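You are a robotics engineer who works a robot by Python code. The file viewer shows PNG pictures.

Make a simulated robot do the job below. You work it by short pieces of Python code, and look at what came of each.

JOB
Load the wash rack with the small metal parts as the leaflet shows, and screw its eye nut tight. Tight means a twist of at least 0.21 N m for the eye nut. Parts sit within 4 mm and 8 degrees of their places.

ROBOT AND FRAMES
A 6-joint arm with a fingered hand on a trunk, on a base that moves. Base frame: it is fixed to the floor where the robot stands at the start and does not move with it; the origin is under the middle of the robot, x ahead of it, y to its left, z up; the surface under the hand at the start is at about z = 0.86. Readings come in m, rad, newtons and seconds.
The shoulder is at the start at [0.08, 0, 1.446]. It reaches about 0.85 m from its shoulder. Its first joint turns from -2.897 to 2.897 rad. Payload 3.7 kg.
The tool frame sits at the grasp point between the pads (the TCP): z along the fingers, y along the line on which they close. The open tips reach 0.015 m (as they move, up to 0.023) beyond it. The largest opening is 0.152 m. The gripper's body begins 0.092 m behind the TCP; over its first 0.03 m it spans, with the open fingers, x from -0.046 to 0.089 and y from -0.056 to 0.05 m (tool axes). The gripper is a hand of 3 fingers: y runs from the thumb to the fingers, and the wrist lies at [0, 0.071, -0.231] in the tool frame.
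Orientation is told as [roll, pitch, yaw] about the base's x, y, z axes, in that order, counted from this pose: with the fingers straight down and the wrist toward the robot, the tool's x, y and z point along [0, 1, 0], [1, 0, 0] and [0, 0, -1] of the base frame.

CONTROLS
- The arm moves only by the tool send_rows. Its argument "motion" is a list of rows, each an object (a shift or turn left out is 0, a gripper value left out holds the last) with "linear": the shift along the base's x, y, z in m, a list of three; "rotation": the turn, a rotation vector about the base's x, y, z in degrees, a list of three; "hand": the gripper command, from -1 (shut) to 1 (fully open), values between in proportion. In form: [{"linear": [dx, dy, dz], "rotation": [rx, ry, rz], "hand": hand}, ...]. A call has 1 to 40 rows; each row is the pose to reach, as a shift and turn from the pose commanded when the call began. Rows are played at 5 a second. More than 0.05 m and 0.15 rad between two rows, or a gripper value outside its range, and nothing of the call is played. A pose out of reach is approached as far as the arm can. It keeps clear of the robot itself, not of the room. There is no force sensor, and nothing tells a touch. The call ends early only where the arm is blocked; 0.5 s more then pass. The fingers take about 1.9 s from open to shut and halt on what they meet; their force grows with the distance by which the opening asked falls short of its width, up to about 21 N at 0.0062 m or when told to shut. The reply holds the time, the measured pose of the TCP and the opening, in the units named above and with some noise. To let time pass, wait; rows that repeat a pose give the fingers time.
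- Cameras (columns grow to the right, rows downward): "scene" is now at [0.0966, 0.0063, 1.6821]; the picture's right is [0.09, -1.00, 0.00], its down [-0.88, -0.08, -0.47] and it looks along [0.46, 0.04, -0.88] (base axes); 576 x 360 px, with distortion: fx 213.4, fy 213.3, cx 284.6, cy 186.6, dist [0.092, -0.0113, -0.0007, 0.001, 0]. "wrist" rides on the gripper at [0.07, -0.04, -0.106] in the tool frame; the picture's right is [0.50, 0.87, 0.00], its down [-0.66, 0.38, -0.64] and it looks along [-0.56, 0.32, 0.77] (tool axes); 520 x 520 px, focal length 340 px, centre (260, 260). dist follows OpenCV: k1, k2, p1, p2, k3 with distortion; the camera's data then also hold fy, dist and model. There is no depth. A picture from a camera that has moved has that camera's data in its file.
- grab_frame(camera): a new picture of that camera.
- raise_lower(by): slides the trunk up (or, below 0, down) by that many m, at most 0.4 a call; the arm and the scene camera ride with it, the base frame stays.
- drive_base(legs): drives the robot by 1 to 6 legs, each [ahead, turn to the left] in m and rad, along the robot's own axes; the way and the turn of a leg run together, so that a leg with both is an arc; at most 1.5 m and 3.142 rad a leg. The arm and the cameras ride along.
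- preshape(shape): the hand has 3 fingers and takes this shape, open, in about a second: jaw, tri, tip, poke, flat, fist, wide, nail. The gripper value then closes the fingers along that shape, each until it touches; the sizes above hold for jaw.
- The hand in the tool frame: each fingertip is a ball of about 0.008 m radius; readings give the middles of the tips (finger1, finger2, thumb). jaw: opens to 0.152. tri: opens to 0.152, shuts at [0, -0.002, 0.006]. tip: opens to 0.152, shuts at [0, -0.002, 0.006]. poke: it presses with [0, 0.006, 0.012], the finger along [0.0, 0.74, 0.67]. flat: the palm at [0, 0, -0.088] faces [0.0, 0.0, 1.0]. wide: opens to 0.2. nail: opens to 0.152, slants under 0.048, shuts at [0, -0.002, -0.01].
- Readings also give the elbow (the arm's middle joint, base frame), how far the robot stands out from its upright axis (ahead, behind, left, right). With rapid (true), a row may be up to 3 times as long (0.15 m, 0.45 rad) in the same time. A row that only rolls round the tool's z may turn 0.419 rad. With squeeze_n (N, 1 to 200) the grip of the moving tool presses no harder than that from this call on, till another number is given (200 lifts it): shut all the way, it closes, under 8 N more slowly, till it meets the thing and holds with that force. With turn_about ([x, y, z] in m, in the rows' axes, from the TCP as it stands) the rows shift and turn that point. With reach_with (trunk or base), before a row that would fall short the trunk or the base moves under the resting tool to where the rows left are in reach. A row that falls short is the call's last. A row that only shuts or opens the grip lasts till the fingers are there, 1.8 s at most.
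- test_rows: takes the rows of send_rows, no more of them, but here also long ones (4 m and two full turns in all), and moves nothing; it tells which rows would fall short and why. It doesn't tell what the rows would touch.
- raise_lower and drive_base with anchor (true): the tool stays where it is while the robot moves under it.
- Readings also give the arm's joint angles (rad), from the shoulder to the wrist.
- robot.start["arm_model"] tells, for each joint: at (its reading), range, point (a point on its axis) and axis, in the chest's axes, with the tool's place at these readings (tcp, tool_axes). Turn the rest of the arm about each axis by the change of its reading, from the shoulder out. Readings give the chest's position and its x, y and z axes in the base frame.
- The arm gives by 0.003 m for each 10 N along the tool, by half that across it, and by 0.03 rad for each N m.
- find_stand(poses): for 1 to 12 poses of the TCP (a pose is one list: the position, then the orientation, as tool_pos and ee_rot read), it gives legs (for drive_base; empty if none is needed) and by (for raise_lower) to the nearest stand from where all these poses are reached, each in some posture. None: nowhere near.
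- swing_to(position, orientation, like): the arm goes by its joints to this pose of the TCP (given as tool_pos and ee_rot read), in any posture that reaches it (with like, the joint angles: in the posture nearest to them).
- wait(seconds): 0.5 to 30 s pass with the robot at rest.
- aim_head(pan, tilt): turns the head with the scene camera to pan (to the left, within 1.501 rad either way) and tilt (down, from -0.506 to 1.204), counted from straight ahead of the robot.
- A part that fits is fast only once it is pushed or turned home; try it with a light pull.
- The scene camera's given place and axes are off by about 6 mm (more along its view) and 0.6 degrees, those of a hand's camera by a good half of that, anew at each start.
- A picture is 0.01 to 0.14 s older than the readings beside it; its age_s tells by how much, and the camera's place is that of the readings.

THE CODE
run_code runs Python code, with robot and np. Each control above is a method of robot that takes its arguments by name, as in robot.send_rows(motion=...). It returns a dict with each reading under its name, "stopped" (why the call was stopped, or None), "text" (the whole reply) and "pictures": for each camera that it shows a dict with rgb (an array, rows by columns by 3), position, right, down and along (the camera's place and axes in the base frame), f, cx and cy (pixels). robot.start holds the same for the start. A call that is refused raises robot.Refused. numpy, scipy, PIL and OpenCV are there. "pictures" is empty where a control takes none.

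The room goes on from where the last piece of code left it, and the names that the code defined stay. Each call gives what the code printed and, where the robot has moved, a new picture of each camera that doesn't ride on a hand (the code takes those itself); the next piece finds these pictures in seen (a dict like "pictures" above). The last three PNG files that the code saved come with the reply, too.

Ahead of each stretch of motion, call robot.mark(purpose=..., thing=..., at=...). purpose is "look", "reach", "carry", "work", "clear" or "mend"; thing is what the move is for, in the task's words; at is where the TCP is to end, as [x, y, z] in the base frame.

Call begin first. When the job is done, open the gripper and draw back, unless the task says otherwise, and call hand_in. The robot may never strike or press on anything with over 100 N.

Request:
begin()

```text
The code runs in /workdir/runs/start0.
time_s: 0.0
tool_pos: [0.5301, 0.0906, 0.9228]
ee_rot: [0.001, 0.004, 0.001]
gripper_width: 0.1518
shape: jaw
fingertips: [[0.0736, 0.0419, 0.0064], [-0.0727, 0.042, 0.0057], [-0.0003, -0.0848, 0.0059]]
joint angles: [-0.173, 0.866, 0.0, 0.457, 0.122, -2.011, 0.185]
elbow: [0.3569, 0.048, 1.2546]
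trunk travel left (down, up): [-0.807, 0.033]
robot x, y, heading: [-0.001, -0.0004, 0.003]
stands out: [0.655, 0.268, 0.304, 0.304]
chest position: [0.0009, -0.0006, 1.4454]
chest axes: [[1.0, 0.0, 0.0], [0.0, 1.0, 0.0], [0.0, 0.0, 1.0]]
head pan, tilt: [0.094, 1.086]
at 0 s; pictures: scene
```

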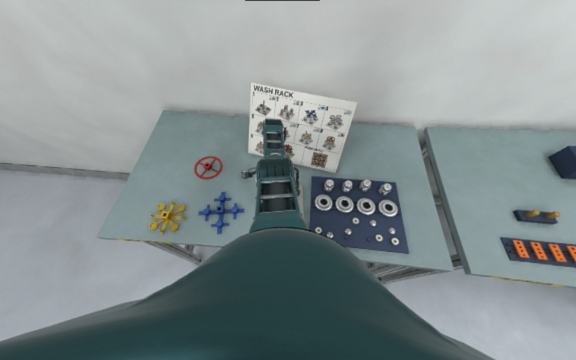

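```python
from PIL import Image
import cv2, json
print({k:(v if k not in('pictures','text') else '...') for k,v in robot.start.items()})
def save(im,name,s=1):
    I=Image.fromarray(np.asarray(im).astype(np.uint8))
    if s!=1: I=I.resize((int(I.width*s),int(I.height*s)),Image.LANCZOS)
    I.save(name)
r=robot.grab_frame(camera='scene')
p=r['pictures']['scene']
print({k:v for k,v in p.items() if k!='rgb'})
save(p['rgb'][70:280,90:430],'a.png',4)
r=robot.grab_frame(camera='wrist')
w=r['pictures']['wrist']
print({k:v for k,v in w.items() if k!='rgb'})
save(w['rgb'],'b.png',2)
```

```text
{'stopped': None, 'text': '...', 'time_s': 0.0, 'tool_pos': [0.5301, 0.0906, 0.9228], 'ee_rot': [0.001, 0.004, 0.001], 'gripper_width': 0.1518, 'shape': 'jaw', 'fingertips': [[0.0736, 0.0419, 0.0064], [-0.0727, 0.042, 0.0057], [-0.0003, -0.0848, 0.0059]], 'joint angles': [-0.173, 0.866, 0.0, 0.457, 0.122, -2.011, 0.185], 'elbow': [0.3569, 0.048, 1.2546], 'trunk travel left (down, up)': [-0.807, 0.033], 'robot x, y, heading': [-0.001, -0.0004, 0.003], 'stands out': [0.655, 0.268, 0.304, 0.304], 'chest position': [0.0009, -0.0006, 1.4454], 'chest axes': [[1.0, 0.0, 0.0], [0.0, 1.0, 0.0], [0.0, 0.0, 1.0]], 'head pan, tilt': [0.094, 1.086], 'pictures': '...', 'arm_model': {'at': [-0.17209, 0.86551, 0.0, 0.45658, 0.12182, -2.0101, 0.18448], 'range': [[-2.86234, 2.86234], [-1.15192, 2.16421], [0.0, 0.0], [0.03491, 2.56563], [-2.86234, 2.86234], [-2.00713, 0.95993], [-3.00197, 3.00197]], 'point': [[0.0799, -0.0001, 0.0983], [0.0799, 0.0, 0.0001], [0.1567, 0.0133, -0.0663], [0.3584, 0.0484, -0.1945], [0.4298, 0.0608, -0.2491], [0.5998, 0.0903, -0.2929], [0.5548, 0.0903, -0.3465]], 'axis': [[0.0, 0.0, -1.0], [0.1713, -0.9852, 0.0], [0.0, 0.0, 0.0], [0.1713, -0.9852, 0.0], [0.9549, 0.166, -0.2461],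 [0.1405, -0.983, -0.1179], [-0.6427, 0.0, -0.7661]], 'slides': [False, False, False, False, False, False, False], 'tcp': [0.5291, 0.0903, -0.5234], 'tool_axes': [[0.0, 1.0, 0.0], [1.0, 0.0, 0.0001], [0.0001, 0.0, -1.0]]}}
{'position': array([0.0966, 0.0063, 1.6821]), 'right': array([ 0.0933, -0.9956,  0.    ]), 'down': array([-0.8807, -0.0825, -0.4665]), 'along': array([ 0.4644,  0.0435, -0.8845]), 'f': 213.4, 'cx': 284.6, 'cy': 186.6, 'fy': 213.3, 'dist': array([ 0.092 , -0.0113, -0.0007,  0.001 ,  0.    ]), 'model': 'radial', 'age_s': 0.027}
{'position': array([0.4892, 0.1598, 1.028 ]), 'right': array([ 8.666e-01,  4.990e-01, -7.000e-04]), 'down': array([ 0.3823, -0.6629,  0.6437]), 'along': array([ 0.3208, -0.5581, -0.7653]), 'f': 340.3, 'cx': 260.0, 'cy': 260.0, 'age_s': 0.046}
at 0 s; pictures: a.png, b.png
```

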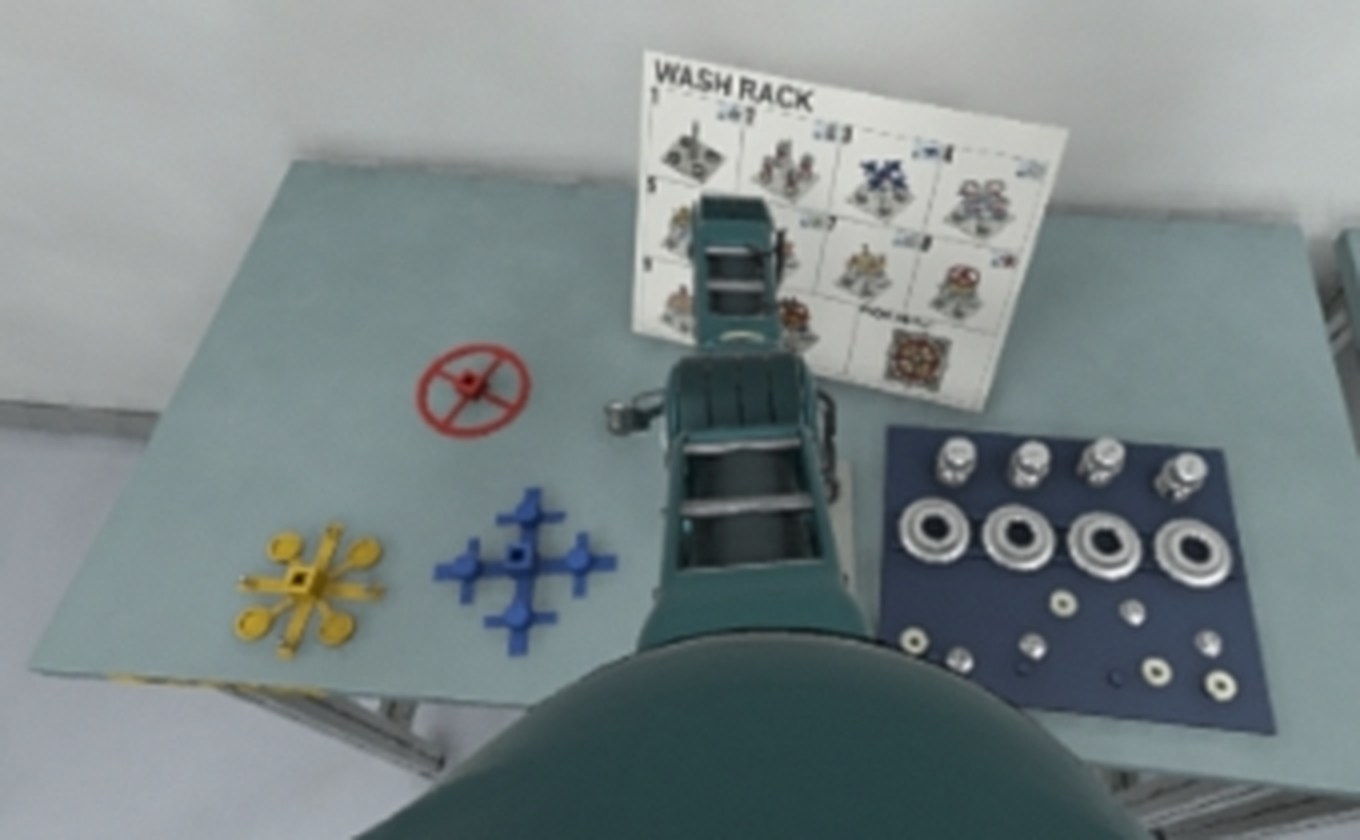

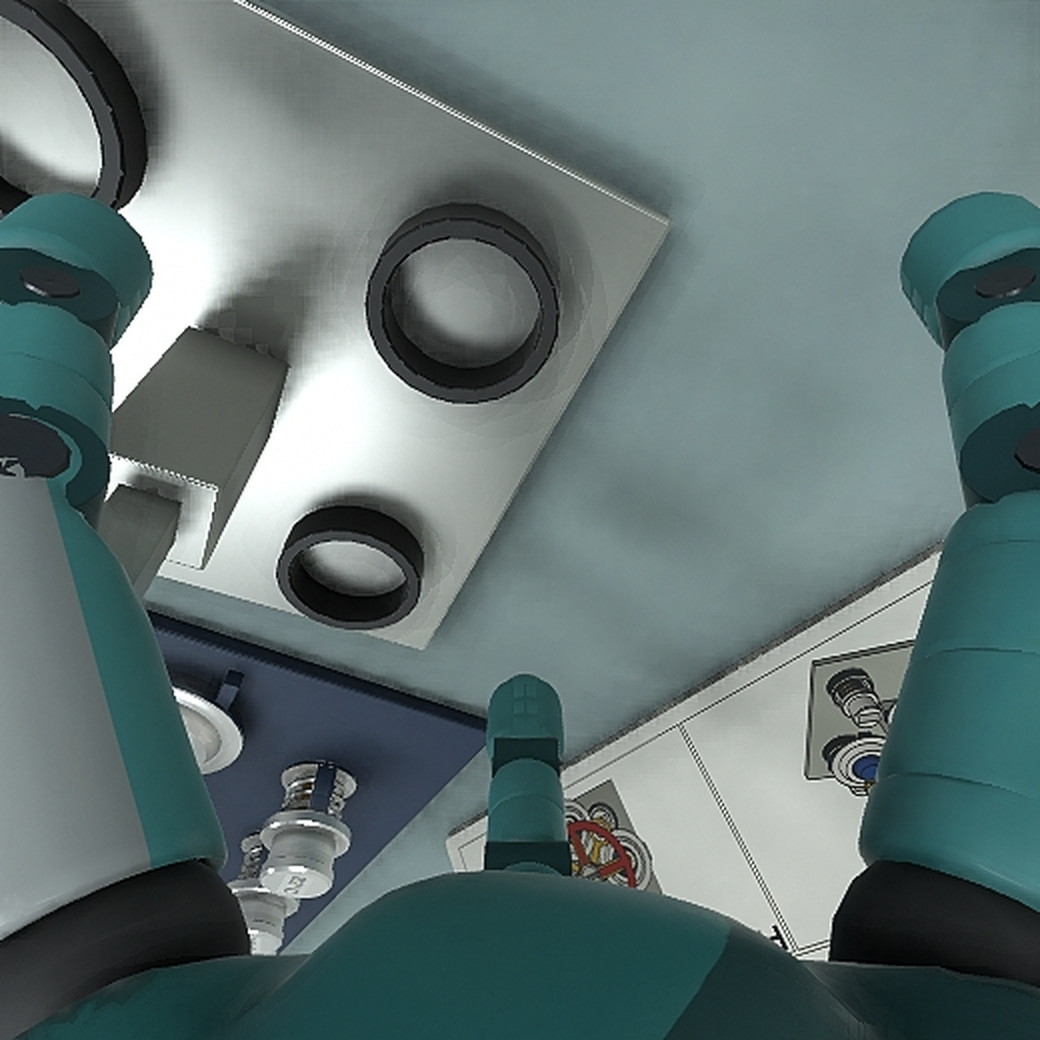

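```python
from scipy.spatial.transform import Rotation as Rot
from scipy.optimize import least_squares
np.set_printoptions(precision=4,suppress=True,linewidth=150)
def KD(c):
    K=np.array([[c['f'],0,c['cx']],[0,c.get('fy',c['f']),c['cy']],[0,0,1.]])
    return K,np.array(c.get('dist',np.zeros(5)),float)
def CR(c): return np.array([c['right'],c['down'],c['along']]).T
def ray(c,uv):
    K,D=KD(c)
    n=cv2.undistortPoints(np.array(uv,float).reshape(-1,1,2),K,D).reshape(-1,2)
    d=np.c_[n,np.ones(len(n))]@CR(c).T
    return d/np.linalg.norm(d,axis=1,keepdims=True)
def onz(c,uv,z):
    d=ray(c,uv); o=np.array(c['position'])
    t=(z-o[2])/d[:,2]
    return np.squeeze(o+d*t[:,None])
def proj(c,P):
    K,D=KD(c)
    Q=(np.array(P,float).reshape(-1,3)-c['position'])@CR(c)
    uv,_=cv2.projectPoints(Q,np.zeros(3),np.zeros(3),K,D)
    return np.squeeze(uv)
def grab(cam,n=1):
    ps=[robot.grab_frame(camera=cam)['pictures'][cam] for _ in range(n)]
    c=dict(ps[-1]); c['rgb']=np.mean([q['rgb'].astype(float) for q in ps],0)
    for k in('position','right','down','along'): c[k]=np.mean([q[k] for q in ps],0)
    return c
S0=grab('scene',12); W0=grab('wrist',4)
save(S0['rgb'][75:180,240:365],'a.png',10)
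save(S0['rgb'][165:260,300:415],'b.png',10)
def A(u,v): return (90+(u+.5)/4-.5,70+(v+.5)/4-.5)
for n,uv in dict(bl=(632,333),br=(982,411),red=(473,390),blue=(524,570),yel=(310,590),m1=(888,427),m2=(1223,450),m3=(1275,733),t1=(295,160),t2=(30,668),t3=(1300,226)).items():
    print(n,onz(S0,A(*uv),0.855))
print(ray(S0,[A(645,51),A(1069,129)]))
print(onz(W0,[(334,110),(212,324),(231,151),(175,288)],0.86))
print(robot.grab_frame(camera='wrist').keys())
```

```text
bl [0.695 0.239 0.855]
br [ 0.6244 -0.1732  0.855 ]
red [0.5979 0.4039 0.855 ]
blue [0.3888 0.2965 0.855 ]
yel [0.3503 0.4997 0.855 ]
m1 [ 0.5938 -0.0689  0.855 ]
m2 [ 0.5972 -0.4278  0.855 ]
m3 [ 0.3002 -0.4283  0.855 ]
t1 [0.9209 0.7146 0.855 ]
t2 [0.257  0.7189 0.855 ]
t3 [ 0.9261 -0.5595  0.855 ]
[[ 0.7781  0.2118 -0.5914]
 [ 0.7455 -0.2259 -0.6271]]
[[ 0.5438  0.1346  0.86  ]
 [ 0.5597 -0.0366  0.86  ]
 [ 0.5107  0.0926  0.86  ]
 [ 0.5212 -0.0141  0.86  ]]
dict_keys(['stopped', 'text', 'taken', 'pictures'])
at 0 s; pictures: a.png, b.png
```

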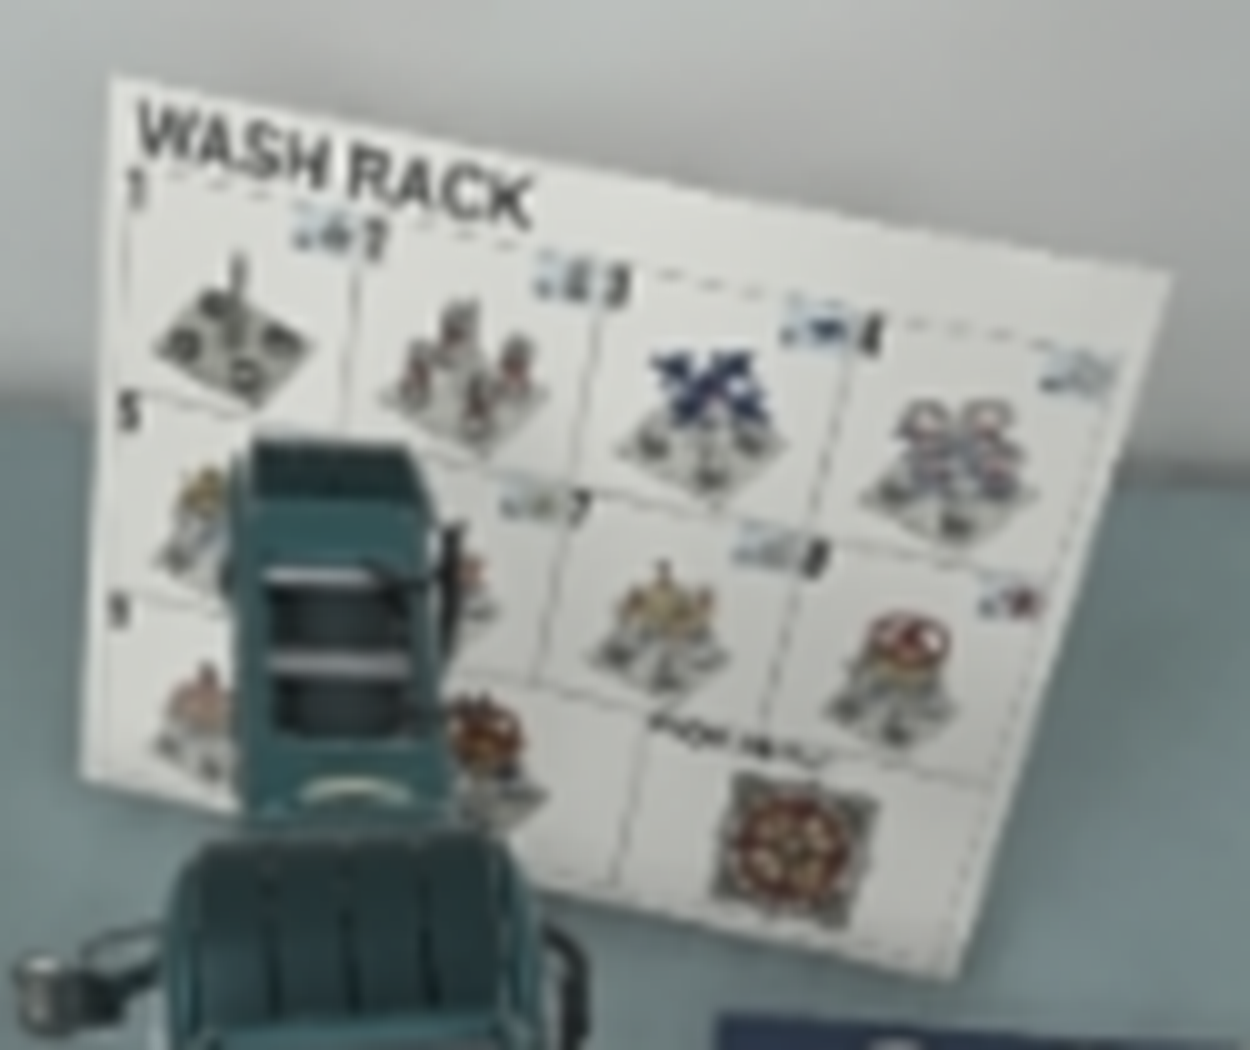

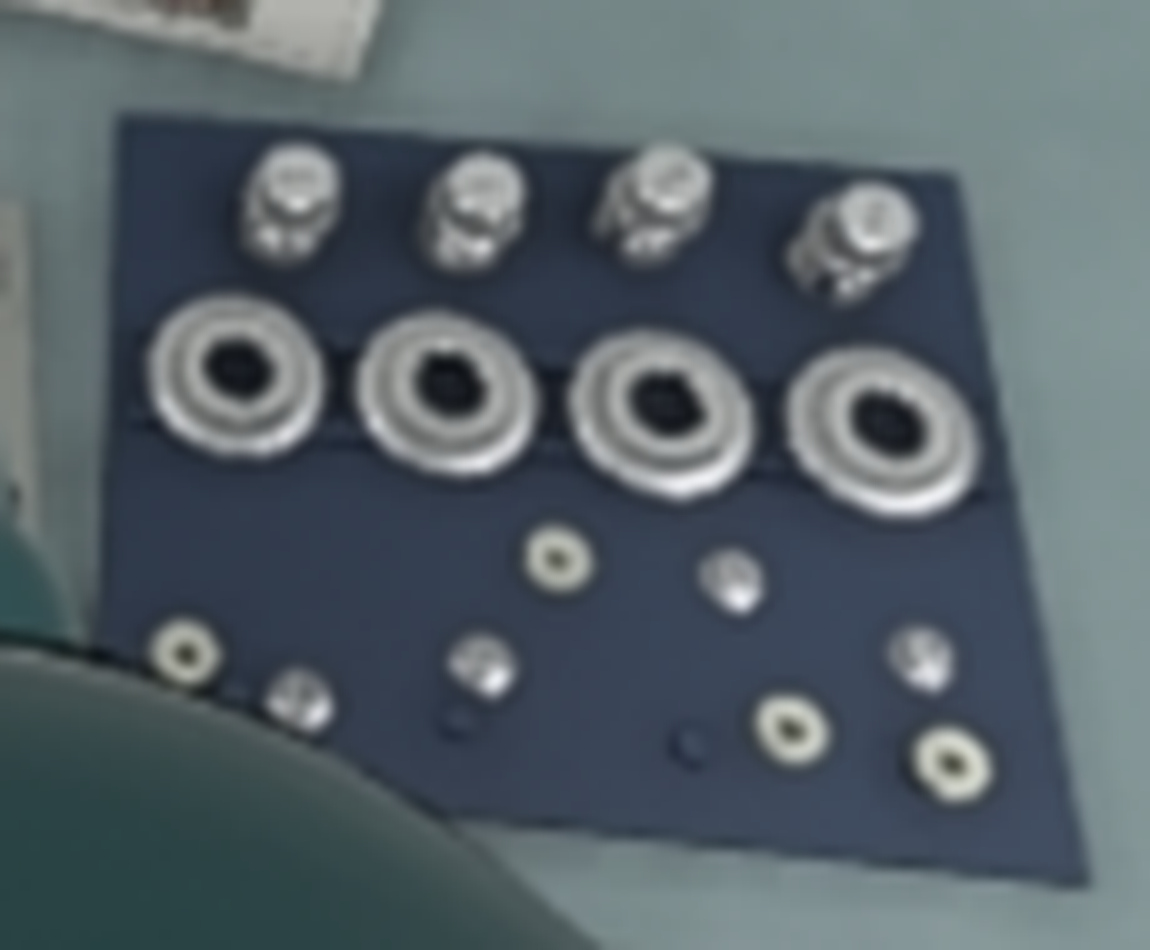

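```python
AM=robot.start['arm_model']
q_at=np.array(AM['at']); JP=np.array(AM['point']); JA=np.array(AM['axis']); JR=np.array(AM['range'])
R0=np.array([[0,1,0],[1,0,0],[0,0,-1.]]).T
IDX=[0,1,3,4,5,6]
def fk(q,chest,Rc=np.eye(3),full=False):
    R=np.eye(3); t=np.zeros(3); pts=[]
    for i in range(7):
        pts.append(R@JP[i]+t)
        if i==2: continue
        a=JA[i]/np.linalg.norm(JA[i])
        Ri=Rot.from_rotvec(a*(q[i]-q_at[i])).as_matrix()
        t=t+R@(JP[i]-Ri@JP[i]); R=R@Ri
    p=Rc@(R@np.array(AM['tcp'])+t)+chest; Rt=Rc@R@np.array(AM['tool_axes']).T
    return (p,Rt,np.array(pts)@Rc.T+chest) if full else (p,Rt)
def rpy2R(e): return Rot.from_euler('xyz',e).as_matrix()@R0
def R2rpy(R): return Rot.from_matrix(R@R0.T).as_euler('xyz')
def Ryaw(d): return rpy2R([0,0,np.radians(d)])
def ik(p,R,q0,chest,Rc=np.eye(3)):
    def f(x):
        q=np.zeros(7); q[IDX]=x
        pp,RR=fk(q,chest,Rc)
        return np.r_[pp-p,0.2*Rot.from_matrix(RR@R.T).as_rotvec()]
    s=least_squares(f,np.array(q0)[IDX],method='lm')
    q=np.zeros(7); q[IDX]=s.x
    m=np.min(np.minimum(q-JR[:,0],JR[:,1]-q)[IDX])
    return q,np.linalg.norm(s.fun),m
ST=robot.start
chest=np.array(ST['chest position']); q0=np.array(ST['joint angles'])
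print(fk(q0,chest))
Rt=rpy2R(ST['ee_rot'])
CAM_p=Rt.T@(W0['position']-np.array(ST['tool_pos'])); CAM_R=Rt.T@CR(W0)
print(CAM_p,CAM_R)
print('post',onz(W0,[(95,163),(143,183)],0.86))
def camat(p,R):
    M=R@CAM_R
    return dict(position=p+R@CAM_p,right=M[:,0],down=M[:,1],along=M[:,2],f=340.3,cx=260.,cy=260.)
LC=np.array([[0.853,0.212,1.107],[0.782,-0.2,1.107],[0.624,-0.173,0.855],[0.695,0.239,0.855]])
lc=LC.mean(0); ln=np.cross(LC[3]-LC[0],LC[1]-LC[0]); ln/=np.linalg.norm(ln); print(lc,ln)
for roll in range(0,360,30):
    # camera ray through pixel (260,190) along -ln
    v=np.array([0,-70/340.,1]); v/=np.linalg.norm(v); vt=CAM_R@v
    a=R0@vt; ax=np.cross(a,-ln); ang=np.arccos(a@-ln)
    R=Rot.from_rotvec(-ln*np.radians(roll)).as_matrix()@Rot.from_rotvec(ax/np.linalg.norm(ax)*ang).as_matrix()@R0
    cp=lc+0.36*ln; p=cp-R@CAM_p
    q,e,m=ik(p,R,q0,chest)
    print(roll,p,R2rpy(R),round(np.degrees(Rot.from_matrix(R@R0.T).magnitude())),q,round(e,4),round(m,2),proj(camat(p,R),LC).round().tolist())
```

```text
(array([0.5301, 0.0901, 0.9224]), array([[-0.0006,  1.    ,  0.0001],
       [ 1.    ,  0.0006, -0.0001],
       [-0.0001,  0.0001, -1.    ]]))
[ 0.0693 -0.0413 -0.105 ] [[ 0.4981 -0.6626 -0.5592]
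 [ 0.8671  0.3791  0.3233]
 [-0.0023 -0.6459  0.7635]]
post [[0.4523 0.0516 0.86  ]
 [0.4775 0.0529 0.86  ]]
[0.7385 0.0195 0.981 ] [-0.8315  0.1433  0.5367]
0 [0.5546 0.0388 1.118 ] [-0.0143 -0.6667  0.3594] 43 [-0.0305  0.5085  0.      1.9377 -0.0332 -2.4725 -0.3454] 0.0 -0.47 [[510.0, 174.0], [203.0, 404.0], [15.0, 206.0], [336.0, -94.0]]
30 [0.5491 0.033  1.111 ] [ 0.5589 -0.7558 -0.3068] 52 [ 0.1628  0.3526  0.      2.024   0.5513 -2.2575  0.1472] 0.0 -0.25 [[485.0, 37.0], [315.0, 404.0], [69.0, 320.0], [187.0, -95.0]]
60 [0.5432 0.0324 1.1021] [ 1.0653 -0.5645 -0.9086] 73 [ 0.2913  0.1403  0.      2.0435  0.894  -1.8659  0.3659] 0.0 0.14 [[387.0, -71.0], [418.0, 353.0], [163.0, 390.0], [65.0, -11.0]]
90 [0.5386 0.0371 1.0937] [ 1.3463 -0.2078 -1.3024] 98 [ 0.2962 -0.0723  0.      1.9903  1.1639 -1.3771  0.4203] 0.0 0.58 [[242.0, -106.0], [490.0, 254.0], [274.0, 410.0], [11.0, 120.0]]
120 [0.5365 0.0459 1.0881] [ 1.4739  0.2139 -1.5876] 125 [ 0.1035 -0.2121  0.      1.8803  1.564  -0.786   0.2994] 0.0 0.69 [[104.0, -50.0], [509.0, 123.0], [382.0, 378.0], [29.0, 252.0]]
150 [0.5375 0.0565 1.0867] [ 1.4798  0.6542 -1.8708] 152 [-0.266  -0.2058  0.      1.7431  2.9869 -0.3809 -0.8314] 0.0 -0.12 [[22.0, 69.0], [457.0, -8.0], [469.0, 296.0], [100.0, 351.0]]
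180 [0.5412 0.0659 1.09  ] [ 1.2397  1.068  -2.3429] 180 [-0.5599  1.108   0.     -1.1427 -2.4278 -2.0565 -0.5079] 0.0 -1.18 [[15.0, 206.0], [336.0, -94.0], [510.0, 174.0], [203.0, 404.0]]
210 [0.5467 0.0717 1.0971] [0.178  1.2338 2.6676] 152 [-0.6711  1.2435  0.     -1.0555 -1.9136 -1.8785 -0.2523] 0.0 -1.09 [[69.0, 320.0], [187.0, -95.0], [485.0, 37.0], [315.0, 404.0]]
240 [0.5526 0.0723 1.106 ] [-0.5049  0.9156  1.7689] 125 [-0.6595  1.4192  0.     -1.0358 -1.5349 -1.6947 -0.0844] 0.0 -1.07 [[163.0, 390.0], [65.0, -11.0], [387.0, -71.0], [418.0, 353.0]]
270 [0.5572 0.0676 1.1143] [-0.6129  0.4827  1.412 ] 98 [-0.5714  0.4854  0.      1.5608 -1.4476 -1.9133 -1.4359] 0.0 0.09 [[274.0, 410.0], [11.0, 120.0], [242.0, -106.0], [490.0, 254.0]]
300 [0.5593 0.0588 1.12  ] [-0.5571  0.0456  1.1413] 73 [-0.4271  0.5697  0.      1.6719 -1.1487 -2.184  -1.2575] 0.0 -0.18 [[382.0, 378.0], [29.0, 252.0], [104.0, -50.0], [509.0, 123.0]]
330 [0.5583 0.0482 1.1213] [-0.3782 -0.3583  0.8271] 52 [-0.2397  0.581   0.      1.8093 -0.7023 -2.4117 -0.9203] 0.0 -0.4 [[469.0, 296.0], [100.0, 351.0], [22.0, 69.0], [457.0, -8.0]]
at 0 s; pictures: none, as the robot has not moved
```

```python
def scan(p,chest,yaws):
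    out=[]
    for sgn in (1,-1):
        q=q0.copy(); row=[]
        for y in yaws:
            q,e,m=ik(np.array(p),Ryaw(sgn*y),q,chest)
            row.append(f'{m:5.2f}' if e<1e-3 else '  -- ')
        out.append(row)
    return ' '.join(out[1][::-1]+out[0][1:])
yaws=list(range(0,211,15))
print(' '*22,' '.join(f'{y:5d}' for y in [-a for a in yaws[::-1]]+yaws[1:]))
for dz in (0,-0.1):
  print('dz',dz)
  for p in [(0.46,0.04,0.88),(0.46,0.04,1.0),(0.46,0.04,1.1),(0.55,-0.13,0.9),(0.55,-0.38,0.9),(0.55,-0.38,1.0),(0.33,-0.12,0.87),(0.33,-0.39,0.87),(0.39,0.3,0.88),(0.35,0.5,0.88),(0.6,0.4,0.88)]:
    print(f'{str(p):22s}',scan(p,chest+[0,0,dz],yaws))
```

```text
-210  -195  -180  -165  -150  -135  -120  -105   -90   -75   -60   -45   -30   -15     0    15    30    45    60    75    90   105   120   135   150   165   180   195   210
dz 0
(0.46, 0.04, 0.88)     -0.95 -0.64 -0.29  0.08  0.43  0.73  0.62  0.47  0.32  0.18  0.06 -0.05 -0.12 -0.17 -0.20 -0.19 -0.17 -0.11 -0.03  0.08  0.20  0.35  0.50  0.65  0.68  0.36  0.01 -0.36 -0.70
(0.46, 0.04, 1.0)      -0.75 -0.51 -0.25  0.02  0.27  0.38  0.26  0.13 -0.00 -0.14 -0.28 -0.40 -0.51 -0.60 -0.64 -0.64 -0.59 -0.50 -0.38 -0.25 -0.12  0.02  0.16  0.29  0.40  0.23 -0.03 -0.30 -0.55
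(0.46, 0.04, 1.1)      -0.58 -0.40 -0.21 -0.03  0.11  0.06 -0.02 -0.12 -0.22 -0.34 -0.47 -0.60 -0.74 -0.86 -0.95 -0.94 -0.84 -0.71 -0.58 -0.45 -0.32 -0.20 -0.10 -0.01  0.07  0.12 -0.06 -0.25 -0.43
(0.55, -0.13, 0.9)     -0.98 -0.88 -0.87 -0.82 -0.75 -0.65 -0.52 -0.35 -0.12   --    --    --    --    --    --    --    --    --  -0.14 -0.36 -0.53 -0.66 -0.76 -0.83 -0.87 -0.88 -1.02 -1.57 -1.96
(0.55, -0.38, 0.9)       --    --    --    --    --    --    --    --    --    --    --    --    --    --    --    --    --    --    --    --    --    --    --    --    --    --    --    --    -- 
(0.55, -0.38, 1.0)      0.07  0.41  0.67  0.40   --    --    --    --    --    --    --    --    --    --    --    --    --    --    --    --   0.48  0.67  0.34  0.00 -0.35 -0.69 -1.02 -1.37   -- 
(0.33, -0.12, 0.87)    -0.26  0.15  0.52  0.67  0.57  0.39  0.23  0.08 -0.06 -0.17 -0.26 -0.32 -0.35 -0.34 -0.30 -0.23 -0.13 -0.00  0.14  0.29  0.46  0.64  0.65  0.38 -0.02 -0.43 -0.80 -1.11 -1.35
(0.33, -0.39, 0.87)    -0.84 -0.77 -0.68 -0.57 -0.42 -0.24  0.10   --    --    --    --    --    --    --    --  -0.15 -0.36 -0.52 -0.65 -0.74 -0.82 -0.86 -0.88 -0.87 -1.31 -1.76 -2.10 -2.36 -2.56
(0.39, 0.3, 0.88)      -1.61 -1.37 -1.12 -0.82 -0.49 -0.12  0.25  0.58  0.76  0.62  0.47  0.34  0.23  0.14  0.08  0.06  0.06  0.07  0.06  0.06  0.08  0.15  0.24  0.35  0.49  0.64  0.78  0.54  0.21
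(0.35, 0.5, 0.88)        --    --    --    --    --  -0.71 -0.20  0.31  0.20   --    --    --    --    --    --    --    --    --    --    --    --    --    --    --    --    --    --    --    -- 
(0.6, 0.4, 0.88)         --    --    --    --    --    --    --    --    --    --    --    --    --    --    --    --    --    --    --    --    --    --    --    --    --    --    --    --    -- 
dz -0.1
(0.46, 0.04, 0.88)     -0.78 -0.53 -0.25  0.03  0.30  0.45  0.32  0.19  0.05 -0.09 -0.23 -0.35 -0.46 -0.54 -0.58 -0.57 -0.52 -0.44 -0.33 -0.20 -0.07  0.07  0.21  0.35  0.47  0.25 -0.02 -0.31 -0.58
(0.46, 0.04, 1.0)      -0.58 -0.40 -0.21 -0.03  0.11  0.06 -0.02 -0.12 -0.22 -0.34 -0.47 -0.60 -0.74 -0.86 -0.95 -0.94 -0.84 -0.71 -0.58 -0.45 -0.32 -0.20 -0.10 -0.01  0.07  0.12 -0.06 -0.25 -0.43
(0.46, 0.04, 1.1)      -2.04 -2.05 -2.05 -2.05 -2.05 -2.03 -2.01 -1.96 -1.90 -1.81 -1.71 -1.60 -1.47 -1.35 -1.24 -1.25 -1.37 -1.49 -1.62 -1.73 -1.83 -1.91 -1.97 -2.01 -2.04 -2.05 -2.05 -2.05 -2.05
(0.55, -0.13, 0.9)     -0.41 -0.13  0.15  0.42  0.49  0.38  0.25  0.13  0.01 -0.09 -0.17 -0.21 -0.23 -0.23 -0.23 -0.21 -0.16 -0.09  0.02  0.13  0.26  0.38  0.50  0.40  0.13 -0.15 -0.43 -0.70 -0.95
(0.55, -0.38, 0.9)      0.07  0.41  0.67  0.40   --    --    --    --    --    --    --    --    --    --    --    --    --    --    --    --   0.48  0.67  0.34  0.00 -0.35 -0.69 -1.02 -1.37   -- 
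(0.55, -0.38, 1.0)      0.03  0.30  0.57  0.52  0.45   --    --    --    --    --    --    --    --    --    --    --    --    --   0.20 -0.29 -0.48 -0.60 -0.68 -0.72 -0.71 -1.18 -1.44 -1.61 -1.72
(0.33, -0.12, 0.87)    -0.23  0.08  0.29  0.33  0.25  0.10 -0.05 -0.20 -0.34 -0.47 -0.59 -0.67 -0.72 -0.71 -0.64 -0.54 -0.42 -0.29 -0.14  0.01  0.16  0.32  0.31  0.25 -0.05 -0.36 -0.65 -0.90 -1.12
(0.33, -0.39, 0.87)     0.39  0.56  0.44  0.31  0.17  0.05 -0.06 -0.15 -0.21 -0.25 -0.26 -0.26 -0.23 -0.18 -0.10  0.01  0.13  0.26  0.39  0.52  0.48  0.21 -0.09 -0.38 -0.67 -0.93 -1.17 -1.40 -1.62
(0.39, 0.3, 0.88)      -1.37 -1.15 -0.92 -0.68 -0.41 -0.12  0.16  0.42  0.45  0.33  0.19  0.06 -0.07 -0.19 -0.30 -0.38 -0.42 -0.44 -0.42 -0.37 -0.29 -0.18 -0.06  0.07  0.21  0.34  0.47  0.40  0.13
(0.35, 0.5, 0.88)        --  -1.73 -1.41 -1.12 -0.82 -0.51 -0.18  0.15  0.47  0.77  0.69  0.51   --    --    --    --    --    --    --    --    --    --    --    --    --   0.40  0.67  0.76  0.55
(0.6, 0.4, 0.88)         --    --    --    --    --    --    --    --    --    --    --    --    --    --    --    --    --    --    --    --    --    --    --    --    --    --    --    --    --
at 0 s; pictures: none, as the robot has not moved
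```

```python
JA=JA/np.maximum(np.linalg.norm(JA,axis=1,keepdims=True),1e-9)
def rv(a,t): return Rot.from_rotvec(np.asarray(a)*t).as_matrix()
RT0=np.array(AM['tool_axes']).T; u,_,vt=np.linalg.svd(RT0); RT0=u@vt
WT=RT0.T@(JP[5]-np.array(AM['tcp']))
SH=JP[1].copy()
def pl(v): return np.array([np.hypot(v[0],v[1]),v[2]])
U=pl(JP[3]-SH); F=pl(JP[5]-SH)-U
L1,L2=np.linalg.norm(U),np.linalg.norm(F); aU=np.arctan2(U[1],U[0]); aF=np.arctan2(F[1],F[0])
az0=np.arctan2(JP[5][1]-SH[1],JP[5][0]-SH[0])
def wrap(a): return (a+np.pi)%(2*np.pi)-np.pi
def sang(a,b,n):
    a=a-n*(a@n); b=b-n*(b@n); return np.arctan2(np.cross(a,b)@n,a@b)
b0=sang(JA[4],JA[6],JA[5])
def aik(p,R,chest,hd=0.):
    Rc=rv([0,0,1],hd); p=Rc.T@(np.asarray(p)-chest); R=Rc.T@R
    W=p+R@WT-SH; r=np.hypot(W[0],W[1]); d=np.hypot(r,W[2])
    c=(d*d-L1*L1-L2*L2)/(2*L1*L2)
    if abs(c)>1: return []
    e=np.arccos(c); au=np.arctan2(W[2],r)-np.arctan2(L2*np.sin(e),L1+L2*np.cos(e))
    d1=-(np.arctan2(W[1],W[0])-az0); d2=au-aU; d4=e-(aF-aU)
    R3=rv(JA[0],d1)@rv(JA[1],d2)@rv(JA[3],d4)
    M=R3.T@R@RT0.T; t=M@JA[6]; out=[]
    for s in (-1,1):
        b=s*np.arccos(np.clip(t@JA[4],-1,1)); d6=b-b0
        d5=sang(rv(JA[5],d6)@JA[6],t,JA[4])
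        N=(rv(JA[4],d5)@rv(JA[5],d6)).T@M; d7=Rot.from_matrix(N).as_rotvec()@JA[6]
        q=wrap(q_at+np.array([d1,d2,0,d4,d5,d6,d7]))
        m=np.minimum(q-JR[:,0],JR[:,1]-q); m[2]=9; m[3]=min(m[3],e-0.1)
        out.append((q,m.min()))
    return out
print(aik(ST['tool_pos'],Ryaw(0),chest),L1,L2,WT)
def best(p,R,chest,hd=0.):
    s=aik(p,R,chest,hd); return s[0] if s else (None,-9)
yaws=np.arange(-210,211,15)
def table(ps,dzs,ch=chest,hd=0):
  print(' '*22,' '.join(f'{y:5d}' for y in yaws))
  for dz in dzs:
    print('dz',dz)
    for p in ps:
        ms=[best(p,Ryaw(y),ch+[0,0,dz],hd)[1] for y in yaws]
        print(f'{str(p):22s}',' '.join(f'{m:5.2f}' if m>0 else '    .' for m in ms))
table([(0.46,0.04,0.88),(0.46,0.04,1.0),(0.46,0.04,1.06),(0.55,-0.13,0.9),(0.55,-0.38,0.9),(0.33,-0.12,0.87),(0.33,-0.39,0.87),(0.39,0.3,0.88),(0.35,0.5,0.88),(0.6,0.4,0.88)],(0.03,-0.06,-0.2))
for y in(-135,135): print(y,best((0.55,-0.13,0.98),Ryaw(y),chest))
# post height
o=W0['position']; d=ray(W0,[(108,244)])[0]; b=onz(W0,[(143,183)],0.86); t=((b-o)[:2]@d[:2])/(d[:2]@d[:2]); print(o+t*d)
```

```text
[(array([-0.1737,  0.865 ,  0.    ,  0.4609,  0.1232, -2.0138,  0.1867]), np.float64(-0.006653312156388758)), (array([-0.1737,  0.865 ,  0.    ,  0.4609, -3.0184,  2.0135, -2.9549]), np.float64(-1.0535948311324077))] 0.3431821236603095 0.26403054476518034 [ 0.      0.0707 -0.2305]
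                        -210  -195  -180  -165  -150  -135  -120  -105   -90   -75   -60   -45   -30   -15     0    15    30    45    60    75    90   105   120   135   150   165   180   195   210
dz 0.03
(0.46, 0.04, 0.88)      0.74  0.41  0.03  0.10  0.47  0.79  0.72  0.56  0.41  0.28  0.16  0.07  0.01     .     .     .     .  0.02  0.08  0.18  0.30  0.44  0.59  0.75  0.74  0.41  0.03  0.10  0.47
(0.46, 0.04, 1.0)       0.50  0.26     .  0.03  0.31  0.48  0.35  0.21  0.07     .     .     .     .     .     .     .     .     .     .     .     .  0.10  0.24  0.38  0.50  0.26     .  0.03  0.31
(0.46, 0.04, 1.06)      0.30  0.20     .  0.00  0.24  0.28  0.18  0.05     .     .     .     .     .     .     .     .     .     .     .     .     .     .  0.08  0.20  0.30  0.20     .  0.00  0.24
(0.55, -0.13, 0.9)      0.25     .  0.27  0.63  0.71  0.59  0.43  0.18     .     .     .     .     .     .     .     .     .     .     .  0.20  0.44  0.60  0.71  0.61  0.25     .  0.27  0.63  0.71
(0.55, -0.38, 0.9)         .     .     .     .     .     .     .     .     .     .     .     .     .     .     .     .     .     .     .     .     .     .     .     .     .     .     .     .     .
(0.33, -0.12, 0.87)        .  0.18  0.58  0.79  0.66  0.48  0.31  0.17  0.04     .     .     .     .     .     .     .     .  0.09  0.23  0.38  0.55  0.73  0.77  0.42     .  0.18  0.58  0.79  0.66
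(0.33, -0.39, 0.87)     0.60  0.72  0.62  0.47  0.27     .     .     .     .     .     .     .     .     .     .     .  0.17  0.41  0.57  0.69  0.72  0.36     .  0.22  0.60  0.72  0.62  0.47  0.27
(0.39, 0.3, 0.88)       0.59  0.73  0.88  0.60  0.24     .  0.28  0.64  0.86  0.72  0.57  0.45  0.35  0.29     .     .     .     .     .     .  0.05  0.29  0.36  0.46  0.59  0.73  0.88  0.60  0.24
(0.35, 0.5, 0.88)          .     .     .     .     .     .     .     .     .     .     .     .     .     .     .     .     .     .     .     .     .     .     .     .     .     .     .     .     .
(0.6, 0.4, 0.88)           .     .     .     .     .     .     .     .     .     .     .     .     .     .     .     .     .     .     .     .     .     .     .     .     .     .     .     .     .
dz -0.06
(0.46, 0.04, 0.88)      0.57  0.29     .  0.05  0.35  0.58  0.44  0.30  0.15  0.01     .     .     .     .     .     .     .     .     .     .  0.03  0.18  0.32  0.47  0.57  0.29     .  0.05  0.35
(0.46, 0.04, 1.0)       0.20  0.16     .     .  0.20  0.18  0.09     .     .     .     .     .     .     .     .     .     .     .     .     .     .     .  0.00  0.11  0.20  0.16     .     .  0.20
(0.46, 0.04, 1.06)      0.00  0.05     .     .  0.04     .     .     .     .     .     .     .     .     .     .     .     .     .     .     .     .     .     .     .  0.00  0.05     .     .  0.04
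(0.55, -0.13, 0.9)      0.16     .  0.18  0.47  0.61  0.49  0.36  0.23  0.13  0.04     .  0.03     .     .     .  0.02  0.00  0.05  0.13  0.24  0.36  0.49  0.61  0.45  0.16     .  0.18  0.47  0.61
(0.55, -0.38, 0.9)      0.10  0.27  0.00     .     .     .     .     .     .     .     .     .     .     .     .     .     .     .     .     .     .  0.10  0.30  0.02  0.10  0.27  0.00     .     .
(0.33, -0.12, 0.87)        .  0.11  0.42  0.45  0.38  0.22  0.06     .     .     .     .     .     .     .     .     .     .     .     .  0.12  0.28  0.45  0.44  0.30     .  0.11  0.42  0.45  0.38
(0.33, -0.39, 0.87)     0.44  0.68  0.55  0.42  0.28  0.17  0.07  0.00     .     .     .     .     .     .  0.04  0.13  0.24  0.37  0.50  0.64  0.54  0.24     .  0.13  0.44  0.68  0.55  0.42  0.28
(0.39, 0.3, 0.88)       0.32  0.46  0.59  0.45  0.16     .  0.19  0.48  0.57  0.44  0.30  0.16  0.03     .     .     .     .     .     .     .     .     .  0.05  0.18  0.32  0.46  0.59  0.45  0.16
(0.35, 0.5, 0.88)          .     .  0.08  0.38  0.52  0.28     .  0.19  0.54  0.42  0.18     .     .     .     .     .     .     .     .     .     .     .     .     .     .     .  0.08  0.38  0.52
(0.6, 0.4, 0.88)           .     .     .     .     .     .     .     .     .     .     .     .     .     .     .     .     .     .     .     .     .     .     .     .     .     .     .     .     .
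dz -0.2
(0.46, 0.04, 0.88)      0.13  0.14     .     .  0.18  0.12  0.03     .     .     .     .     .     .     .     .     .     .     .     .     .     .     .     .  0.05  0.13  0.14     .     .  0.18
(0.46, 0.04, 1.0)          .     .     .     .     .     .     .     .     .     .     .     .     .     .     .     .     .     .     .     .     .     .     .     .     .     .     .     .     .
(0.46, 0.04, 1.06)         .     .     .     .     .     .     .     .     .     .     .     .     .     .     .     .     .     .     .     .     .     .     .     .     .     .     .     .     .
(0.55, -0.13, 0.9)      0.07     .  0.08  0.29  0.22  0.13  0.03     .     .     .     .     .     .     .     .     .     .     .     .     .  0.03  0.14  0.23  0.29  0.07     .  0.08  0.29  0.22
(0.55, -0.38, 0.9)      0.03  0.30  0.57  0.52  0.34     .     .     .     .     .     .     .     .     .     .     .     .     .     .  0.39  0.53  0.52  0.25     .  0.03  0.30  0.57  0.52  0.34
(0.33, -0.12, 0.87)        .  0.00  0.03  0.02     .     .     .     .     .     .     .     .     .     .     .     .     .     .     .     .     .     .  0.05  0.02     .  0.00  0.03  0.02     .
(0.33, -0.39, 0.87)     0.27  0.27  0.17  0.06     .     .     .     .     .     .     .     .     .     .     .     .     .  0.02  0.14  0.24  0.32  0.13     .  0.05  0.27  0.27  0.17  0.06     .
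(0.39, 0.3, 0.88)          .  0.08  0.17  0.24  0.06     .  0.08  0.24  0.16  0.07     .     .     .     .     .     .     .     .     .     .     .     .     .     .     .  0.08  0.17  0.24  0.06
(0.35, 0.5, 0.88)       0.21  0.29  0.38  0.47  0.41  0.16     .  0.09  0.35  0.49  0.40  0.31  0.22  0.11     .     .     .     .     .     .     .     .     .     .  0.21  0.29  0.38  0.47  0.41
(0.6, 0.4, 0.88)           .     .     .  0.01  0.04  0.04  0.02     .     .     .     .     .     .     .     .     .     .     .     .     .     .     .     .     .     .     .     .  0.01  0.04
-135 (array([ 0.4043,  0.5058,  0.    ,  1.3757,  0.6392, -1.5775,  2.0577]), np.float64(0.42958360387145267))
135 (array([ 0.1871,  0.4167,  0.    ,  1.5282, -0.3799, -1.3548, -2.5749]), np.float64(0.42706323197030516))
[0.4772 0.0529 0.9146]
at 0 s; pictures: none, as the robot has not moved
```

```python
mask=np.zeros((520,520),np.uint8)
for poly in ([(0,95),(60,95),(78,135),(55,200),(55,270),(85,320),(115,430),(125,480),(0,520)],[(520,92),(460,100),(448,140),(470,200),(470,255),(450,330),(430,430),(412,480),(520,520)],[(0,520),(125,478),(180,452),(240,435),(242,345),(262,334),(283,345),(287,435),(360,460),(410,480),(520,520)]):
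    cv2.fillPoly(mask,[np.array(poly)],1)
dist=cv2.distanceTransform(np.pad(1-mask,1),cv2.DIST_L2,3)[1:-1,1:-1]
def LP(a,b): return LC[0]+a*(LC[1]-LC[0])+b*(LC[3]-LC[0])
cells=[(a,b) for a in(0.05,0.15,0.38,0.62,0.85,0.97) for b in(0.13,0.28,0.55,0.83,0.95)]
PP=np.array([LP(*c) for c in cells]); ex=(LC[1]-LC[0])/0.418; ey=(LC[3]-LC[0])/0.298
def fproj(c,P):
    Q=(P-c['position'])@CR(c); return Q[:,:2]/np.maximum(Q[:,2:],1e-3)*c['f']+260
qv=best((0.55,-0.13,0.99),Ryaw(135),chest)[0]
def score(x,v=False):
    p=x[:3]; R=Rot.from_rotvec(x[3:]).as_matrix()@R0
    q,m=best(p,R,chest+[0,0,0.03])
    if m<-1: return 100
    c=camat(p,R); uv=fproj(c,PP)
    ui=np.clip(uv,0,519); out=np.abs(uv-ui).sum(1)
    vis=dist[ui[:,1].astype(int),ui[:,0].astype(int)]
    pen=np.sum(np.clip(6-vis,0,6))/6+out.sum()/20
    J1=fproj(c,PP+ex*1e-3)-uv; J2=fproj(c,PP+ey*1e-3)-uv
    res=np.sqrt(np.abs(J1[:,0]*J2[:,1]-J1[:,1]*J2[:,0]))
    W=p+R@WT
    low=min(p[2]-0.085*np.hypot(R[2,0],R[2,1])-0.015,W[2]-0.07,c['position'][2]-0.03)
    det=np.abs(q-q0).max()+np.abs(q-qv).max()-np.abs(qv-q0).max()
    s=pen-4*res.min()-2*res.mean()+20*max(0,0.1-m)+100*max(0,1.06-low)+100*max(0,0.15-(p-lc)@ln)+0.5*det
    if v: print(round(s,2),p,R2rpy(R),q,'m',round(m,2),'res',res.min().round(2),res.mean().round(2),'pen',round(pen,2),'low',round(low,3),'det',round(det,2),c['position'])
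    return s
from scipy.optimize import minimize
rng=np.random.default_rng(0); res=[]
for roll in range(0,360,30):
    v=np.array([0,-40/340.,1]); v/=np.linalg.norm(v); a=R0@CAM_R@v; ax=np.cross(a,-ln); ang=np.arccos(a@-ln)
    R=rv(-ln,np.radians(roll))@rv(ax/np.linalg.norm(ax),ang)@R0
    p=lc+0.4*ln-R@CAM_p
    x=np.r_[p,Rot.from_matrix(R@R0.T).as_rotvec()]; s=score(x)
    for it in range(1500):
        y=x+rng.normal(size=6)*np.array([.02,.02,.02,.08,.08,.08])*rng.choice([1,.3,.1]); t=score(y)
        if t<s: x,s=y,t
    print(roll,end=' '); score(x,True); res.append(x)
```

```text
0 -0.06 [ 0.5349 -0.0199  1.1224] [-0.5128 -0.3516  1.1169] [-0.0792  0.3479  0.      2.0499 -0.6514 -2.1336 -1.2019] m -0.13 res 0.73 0.97 pen 0.0 low 1.059 det 0.21 [ 0.4086 -0.0234  1.1621]
30 -4.32 [0.5641 0.0299 1.153 ] [ 1.1034 -0.5676 -0.8734] [ 0.3085  0.2328  0.      1.9736  0.9487 -1.9026  0.3395] m 0.1 res 0.84 0.94 pen 0.0 low 1.059 det 1.67 [0.4562 0.0614 1.2229]
60 -3.77 [0.5411 0.033  1.1534] [ 1.1324 -0.3429 -0.9563] [ 0.3538  0.1818  0.      2.008   1.1163 -1.8923  0.5383] m 0.11 res 0.75 0.87 pen 0.0 low 1.061 det 1.9 [0.4443 0.0564 1.2407]
90 -3.81 [0.5123 0.0446 1.16  ] [ 1.5236  0.0851 -1.3887] [ 0.2967 -0.2023  0.      2.0232  1.4879 -1.1862  0.3581] m 0.54 res 0.77 0.8 pen 0.0 low 1.06 det 1.74 [0.4061 0.0604 1.2375]
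120 -4.13 [0.5356 0.0977 1.176 ] [ 1.6884  0.2864 -1.5259] [-0.1215 -0.1999  0.      1.8891  1.882  -0.5922 -0.0447] m 0.68 res 0.82 0.82 pen 0.0 low 1.06 det 1.53 [0.4223 0.1163 1.2419]
150 -4.15 [0.5592 0.0725 1.1663] [ 1.6006  0.4246 -1.6464] [-0.1185 -0.1558  0.      1.8525  1.9675 -0.4701  0.0144] m 0.71 res 0.82 0.86 pen 0.0 low 1.061 det 1.67 [0.4533 0.0908 1.2436]
180 -4.32 [0.5594 0.0662 1.1595] [ 1.3246  0.9245 -2.3157] [-0.5437 -0.0034  0.      1.7183 -2.0498 -0.6892 -1.9735] m 0.81 res 0.78 0.86 pen 0.0 low 1.06 det 1.07 [0.4636 0.0876 1.2483]
210 -5.21 [0.5928 0.1001 1.1552] [-0.0536  1.2219  2.1777] [-0.6739  0.5365  0.      1.0438 -1.9208 -1.5895 -1.5683] m 0.42 res 0.93 0.95 pen 0.0 low 1.06 det 0.81 [0.4851 0.1238 1.2285]
240 -5.27 [0.6026 0.0709 1.1521] [-0.0412  1.1238  2.1396] [-0.6061  0.5387  0.      1.1177 -1.8219 -1.5543 -1.6366] m 0.45 res 0.91 0.96 pen 0.0 low 1.06 det 0.62 [0.5006 0.0937 1.2334]
270 -4.57 [0.5258 0.0139 1.1569] [-0.4923  0.4452  1.4723] [-0.464   0.4022  0.      1.837  -1.3974 -1.9073 -1.7114] m 0.1 res 0.74 0.85 pen 0.0 low 1.09 det 0.14 [0.4145 0.0134 1.2285]
300 -4.84 [0.5399 0.0023 1.1362] [-0.4504  0.3804  1.4694] [-0.3934  0.4215  0.      1.7726 -1.2912 -1.902  -1.6643] m 0.11 res 0.77 0.89 pen 0.0 low 1.075 det 0.0 [ 0.4309 -0.0011  1.2112]
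330 -4.43 [ 0.5738 -0.0875  1.1101] [-0.3405 -0.0087  1.4902] [ 0.0285  0.5021  0.      1.7381 -0.7417 -1.8518 -1.751 ] m 0.16 res 0.65 0.92 pen 0.0 low 1.067 det 0.0 [ 0.4704 -0.1212  1.1856]
at 0 s; pictures: none, as the robot has not moved
```

```python
from scipy.interpolate import PchipInterpolator, CubicSpline
from scipy.spatial.transform import RotationSpline, Slerp
CMD=dict(p=np.array([0.5300,0.0903,0.9226]),R=R0.copy(),h=1.0)
LAST=dict(robot.start)
def cur_chest(): return np.array(LAST['chest position'])
def cur_hd():
    a=np.array(LAST['chest axes']); return np.arctan2(a[0][1],a[0][0])
def topath(P,Rs,H=None,v=0.035,w=0.11,nmin=3,ease=0.3):
    "dense path -> rows with eased timing"
    P=np.array(P); Rr=Rot.from_matrix(np.array(Rs))
    ds=np.maximum(np.linalg.norm(np.diff(P,axis=0),axis=1)/v,(Rr[1:]*Rr[:-1].inv()).magnitude()/w)+1e-6
    s=np.r_[0,np.cumsum(ds)]; L=s[-1]
    ea=min(2.5,max(L,1e-3)*0.7)
    n=max(nmin,int(np.ceil(L+ea)))
    t=np.linspace(0,1,n*20+1); e=min(0.5,ea/n if L>2 else 0.4)
    vel=np.minimum(1,np.minimum(t/e,(1-t)/e))+0.02; c=np.r_[0,np.cumsum((vel[1:]+vel[:-1])/2)]; c=c/c[-1]*L
    si=np.clip(c[20::20],0,L)
    Pi=np.array([np.interp(si,s,P[:,k]) for k in range(3)]).T
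    Ri=Slerp(s,Rr)(si).as_matrix()
    Hi=np.interp(si,s,H) if H is not None else np.full(n,CMD['h'])
    return list(zip(Pi,Ri,Hi))
def rows_of(path):
    return [dict(linear=[float(a) for a in p-CMD['p']],rotation=[float(a) for a in np.degrees(Rot.from_matrix(R@CMD['R'].T).as_rotvec())],hand=float(np.clip(h,-1,1))) for p,R,h in path]
def brief(r):
    return f"t={r['time_s']} stop={r['stopped']} pos={r['tool_pos']} rot={np.degrees(r['ee_rot']).round(1).tolist()} w={r['gripper_width']} q={r['joint angles']} chest={r['chest position']}"
def play(path,**kw):
    global LAST
    for i in range(0,len(path),40):
        seg=path[i:i+40]
        r=robot.send_rows(motion=rows_of(seg),**kw); LAST=r
        CMD.update(p=np.array(seg[-1][0]),R=np.array(seg[-1][1]),h=float(seg[-1][2]))
        print(brief(r),'err_mm',((np.array(r['tool_pos'])-CMD['p'])*1e3).round(1))
        if r['stopped']: print(r['text']); break
    return r
def margins(path,ch=None,hd=None):
    ch=cur_chest() if ch is None else ch; hd=cur_hd() if hd is None else hd
    o=[best(p,R,ch,hd) for p,R,h in path]
    ms=np.array([m for q,m in o]); qs=np.array([q if q is not None else np.full(7,np.nan) for q,m in o])
    return ms,qs
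def handpts(p,R,rad=0.084):
    pts=[]
    for a in(-90,30,150):
        u=np.array([np.cos(np.radians(a)),np.sin(np.radians(a)),0])
        for t in np.linspace(0,1,6): pts.append(u*(rad*(1-t)+0.04*t)+[0,0,0.006-0.1*t])
    pts+= [[0.07,-0.04,-0.106],[0,0,-0.1],[0.04,0,-0.11],[-0.04,0,-0.11],[0,-0.045,-0.11],[0,0.04,-0.11]]
    return p+np.array(pts)@R.T
pL=np.array([0.555,0.02,1.145]); RL=rpy2R([-0.38,0.55,1.60])
score(np.r_[pL,Rot.from_matrix(RL@R0.T).as_rotvec()],True)
qL=best(pL,RL,chest)[0]
qa=best(CMD['p'],CMD['R'],chest)[0]
qm=best(np.array([0.575,0.125,1.04]),rpy2R([-0.05,-0.5,0.25]),chest); print(qm,qL)
```

```text
-1.76 [0.555 0.02  1.145] [-0.38  0.55  1.6 ] [-0.4603  0.4686  0.      1.6392 -1.3969 -1.8204 -1.7332] m 0.19 res 0.76 0.9 pen 3.0 low 1.078 det 0.16 [0.4516 0.0193 1.2277]
(array([-0.2738,  0.579 ,  0.    ,  1.5011, -0.0443, -2.2794,  0.0268]), np.float64(-0.2722370657771651)) [-0.4603  0.5071  0.      1.6961 -1.4216 -1.8358 -1.8305]
at 0 s; pictures: none, as the robot has not moved
```

```python
def jpath(qs,ch=None,n=120,H=None,**kw):
    ch=cur_chest() if ch is None else ch
    qs=np.array(qs); s=np.r_[0,np.cumsum(np.linalg.norm(np.diff(qs,axis=0),axis=1)**0.5)]
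    t=np.linspace(0,s[-1],n); Q=PchipInterpolator(s,qs)(t)
    Rc=rv([0,0,1],cur_hd())
    F_=[fk(q,ch,Rc) for q in Q]
    P=np.array([f[0] for f in F_]); Rs=[Rot.from_matrix(f[1]).as_matrix() for f in F_]
    return topath(P,Rs,None if H is None else np.interp(t,s,H),**kw)
pL=np.array([0.54,0.003,1.14]); RL=rpy2R([-0.45,0.39,1.475])
score(np.r_[pL,Rot.from_matrix(RL@R0.T).as_rotvec()],True)
qL=best(pL,RL,chest)[0]
qvia=qa+np.array([-0.06,0.16,0,0.05,-0.15,0.05,-0.15])
path=jpath([qa,qvia,qL],chest)
ms,qs=margins(path,chest,0)
for (p,R,h),m in zip(path,ms):
    hp=handpts(p,R); post=np.hypot(np.hypot(hp[:,0]-0.466,hp[:,1]-0.041),np.maximum(0,hp[:,2]-1.04)).min()
    print(p,np.degrees(R2rpy(R)).round(),round(m,2),'post',round(post,3),'leaf',((hp-lc)@ln).min().round(3),'low',hp[:,2].min().round(3))
print(robot.test_rows(motion=rows_of(path))['text'])
```

```text
-4.81 [0.54  0.003 1.14 ] [-0.45   0.39   1.475] [-0.398   0.4254  0.      1.7763 -1.3021 -1.9    -1.6787] m 0.11 res 0.76 0.88 pen 0.0 low 1.078 det 0.02 [ 0.4311 -0.0003  1.2152]
[0.5355 0.0918 0.927 ] [-0. -1.  0.] -0.0 post 0.051 leaf 0.102 low 0.92
[0.551  0.096  0.9395] [-0. -3.  1.] 0.0 post 0.053 leaf 0.096 low 0.929
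[0.5746 0.1025 0.9597] [-0. -6.  3.] 0.01 post 0.063 leaf 0.088 low 0.945
[0.5987 0.1096 0.9818] [ -0. -10.   5.] 0.02 post 0.08 leaf 0.08 low 0.961
[0.6219 0.1167 1.0043] [ -1. -14.   9.] 0.04 post 0.099 leaf 0.073 low 0.978
[0.6354 0.1212 1.0162] [ -3. -16.  15.] 0.05 post 0.111 leaf 0.068 low 0.987
[0.6457 0.124  1.0247] [ -6. -18.  20.] 0.05 post 0.12 leaf 0.064 low 0.993
[0.6556 0.1261 1.0339] [ -8. -20.  27.] 0.06 post 0.131 leaf 0.06 low 1.0
[0.6644 0.1275 1.0435] [-11. -21.  33.] 0.06 post 0.142 leaf 0.059 low 1.008
[0.6716 0.1279 1.0533] [-15. -21.  39.] 0.06 post 0.151 leaf 0.06 low 1.017
[0.6769 0.1273 1.0631] [-18. -21.  46.] 0.07 post 0.16 leaf 0.062 low 1.028
[0.6801 0.1253 1.0727] [-21. -20.  52.] 0.07 post 0.163 leaf 0.066 low 1.039
[0.6808 0.1217 1.082 ] [-24. -18.  58.] 0.07 post 0.159 leaf 0.072 low 1.051
[0.6788 0.1163 1.0909] [-27. -15.  63.] 0.07 post 0.155 leaf 0.08 low 1.064
[0.6737 0.1088 1.0993] [-29. -12.  68.] 0.08 post 0.151 leaf 0.09 low 1.068
[0.665  0.099  1.1071] [-31.  -7.  72.] 0.08 post 0.147 leaf 0.101 low 1.071
[0.6525 0.0867 1.1142] [-32.  -3.  76.] 0.08 post 0.145 leaf 0.114 low 1.073
[0.6358 0.0719 1.1207] [-32.   3.  79.] 0.08 post 0.145 leaf 0.129 low 1.075
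[0.6146 0.0546 1.1267] [-31.   8.  81.] 0.08 post 0.118 leaf 0.146 low 1.078
[0.5889 0.0356 1.1321] [-30.  14.  83.] 0.08 post 0.086 leaf 0.164 low 1.082
[0.5629 0.0177 1.1365] [-28.  19.  84.] 0.08 post 0.061 leaf 0.182 low 1.086
[0.546  0.0068 1.1391] [-26.  21.  84.] 0.08 post 0.053 leaf 0.194 low 1.089
[0.5399 0.003  1.14  ] [-26.  22.  85.] 0.08 post 0.052 leaf 0.198 low 1.09
every row is in reach
fingertips at the last pose, as now bent (base frame): [[0.479, 0.034, 1.09], [0.612, 0.045, 1.149], [0.534, -0.077, 1.167]]
at 0 s; pictures: scene
```

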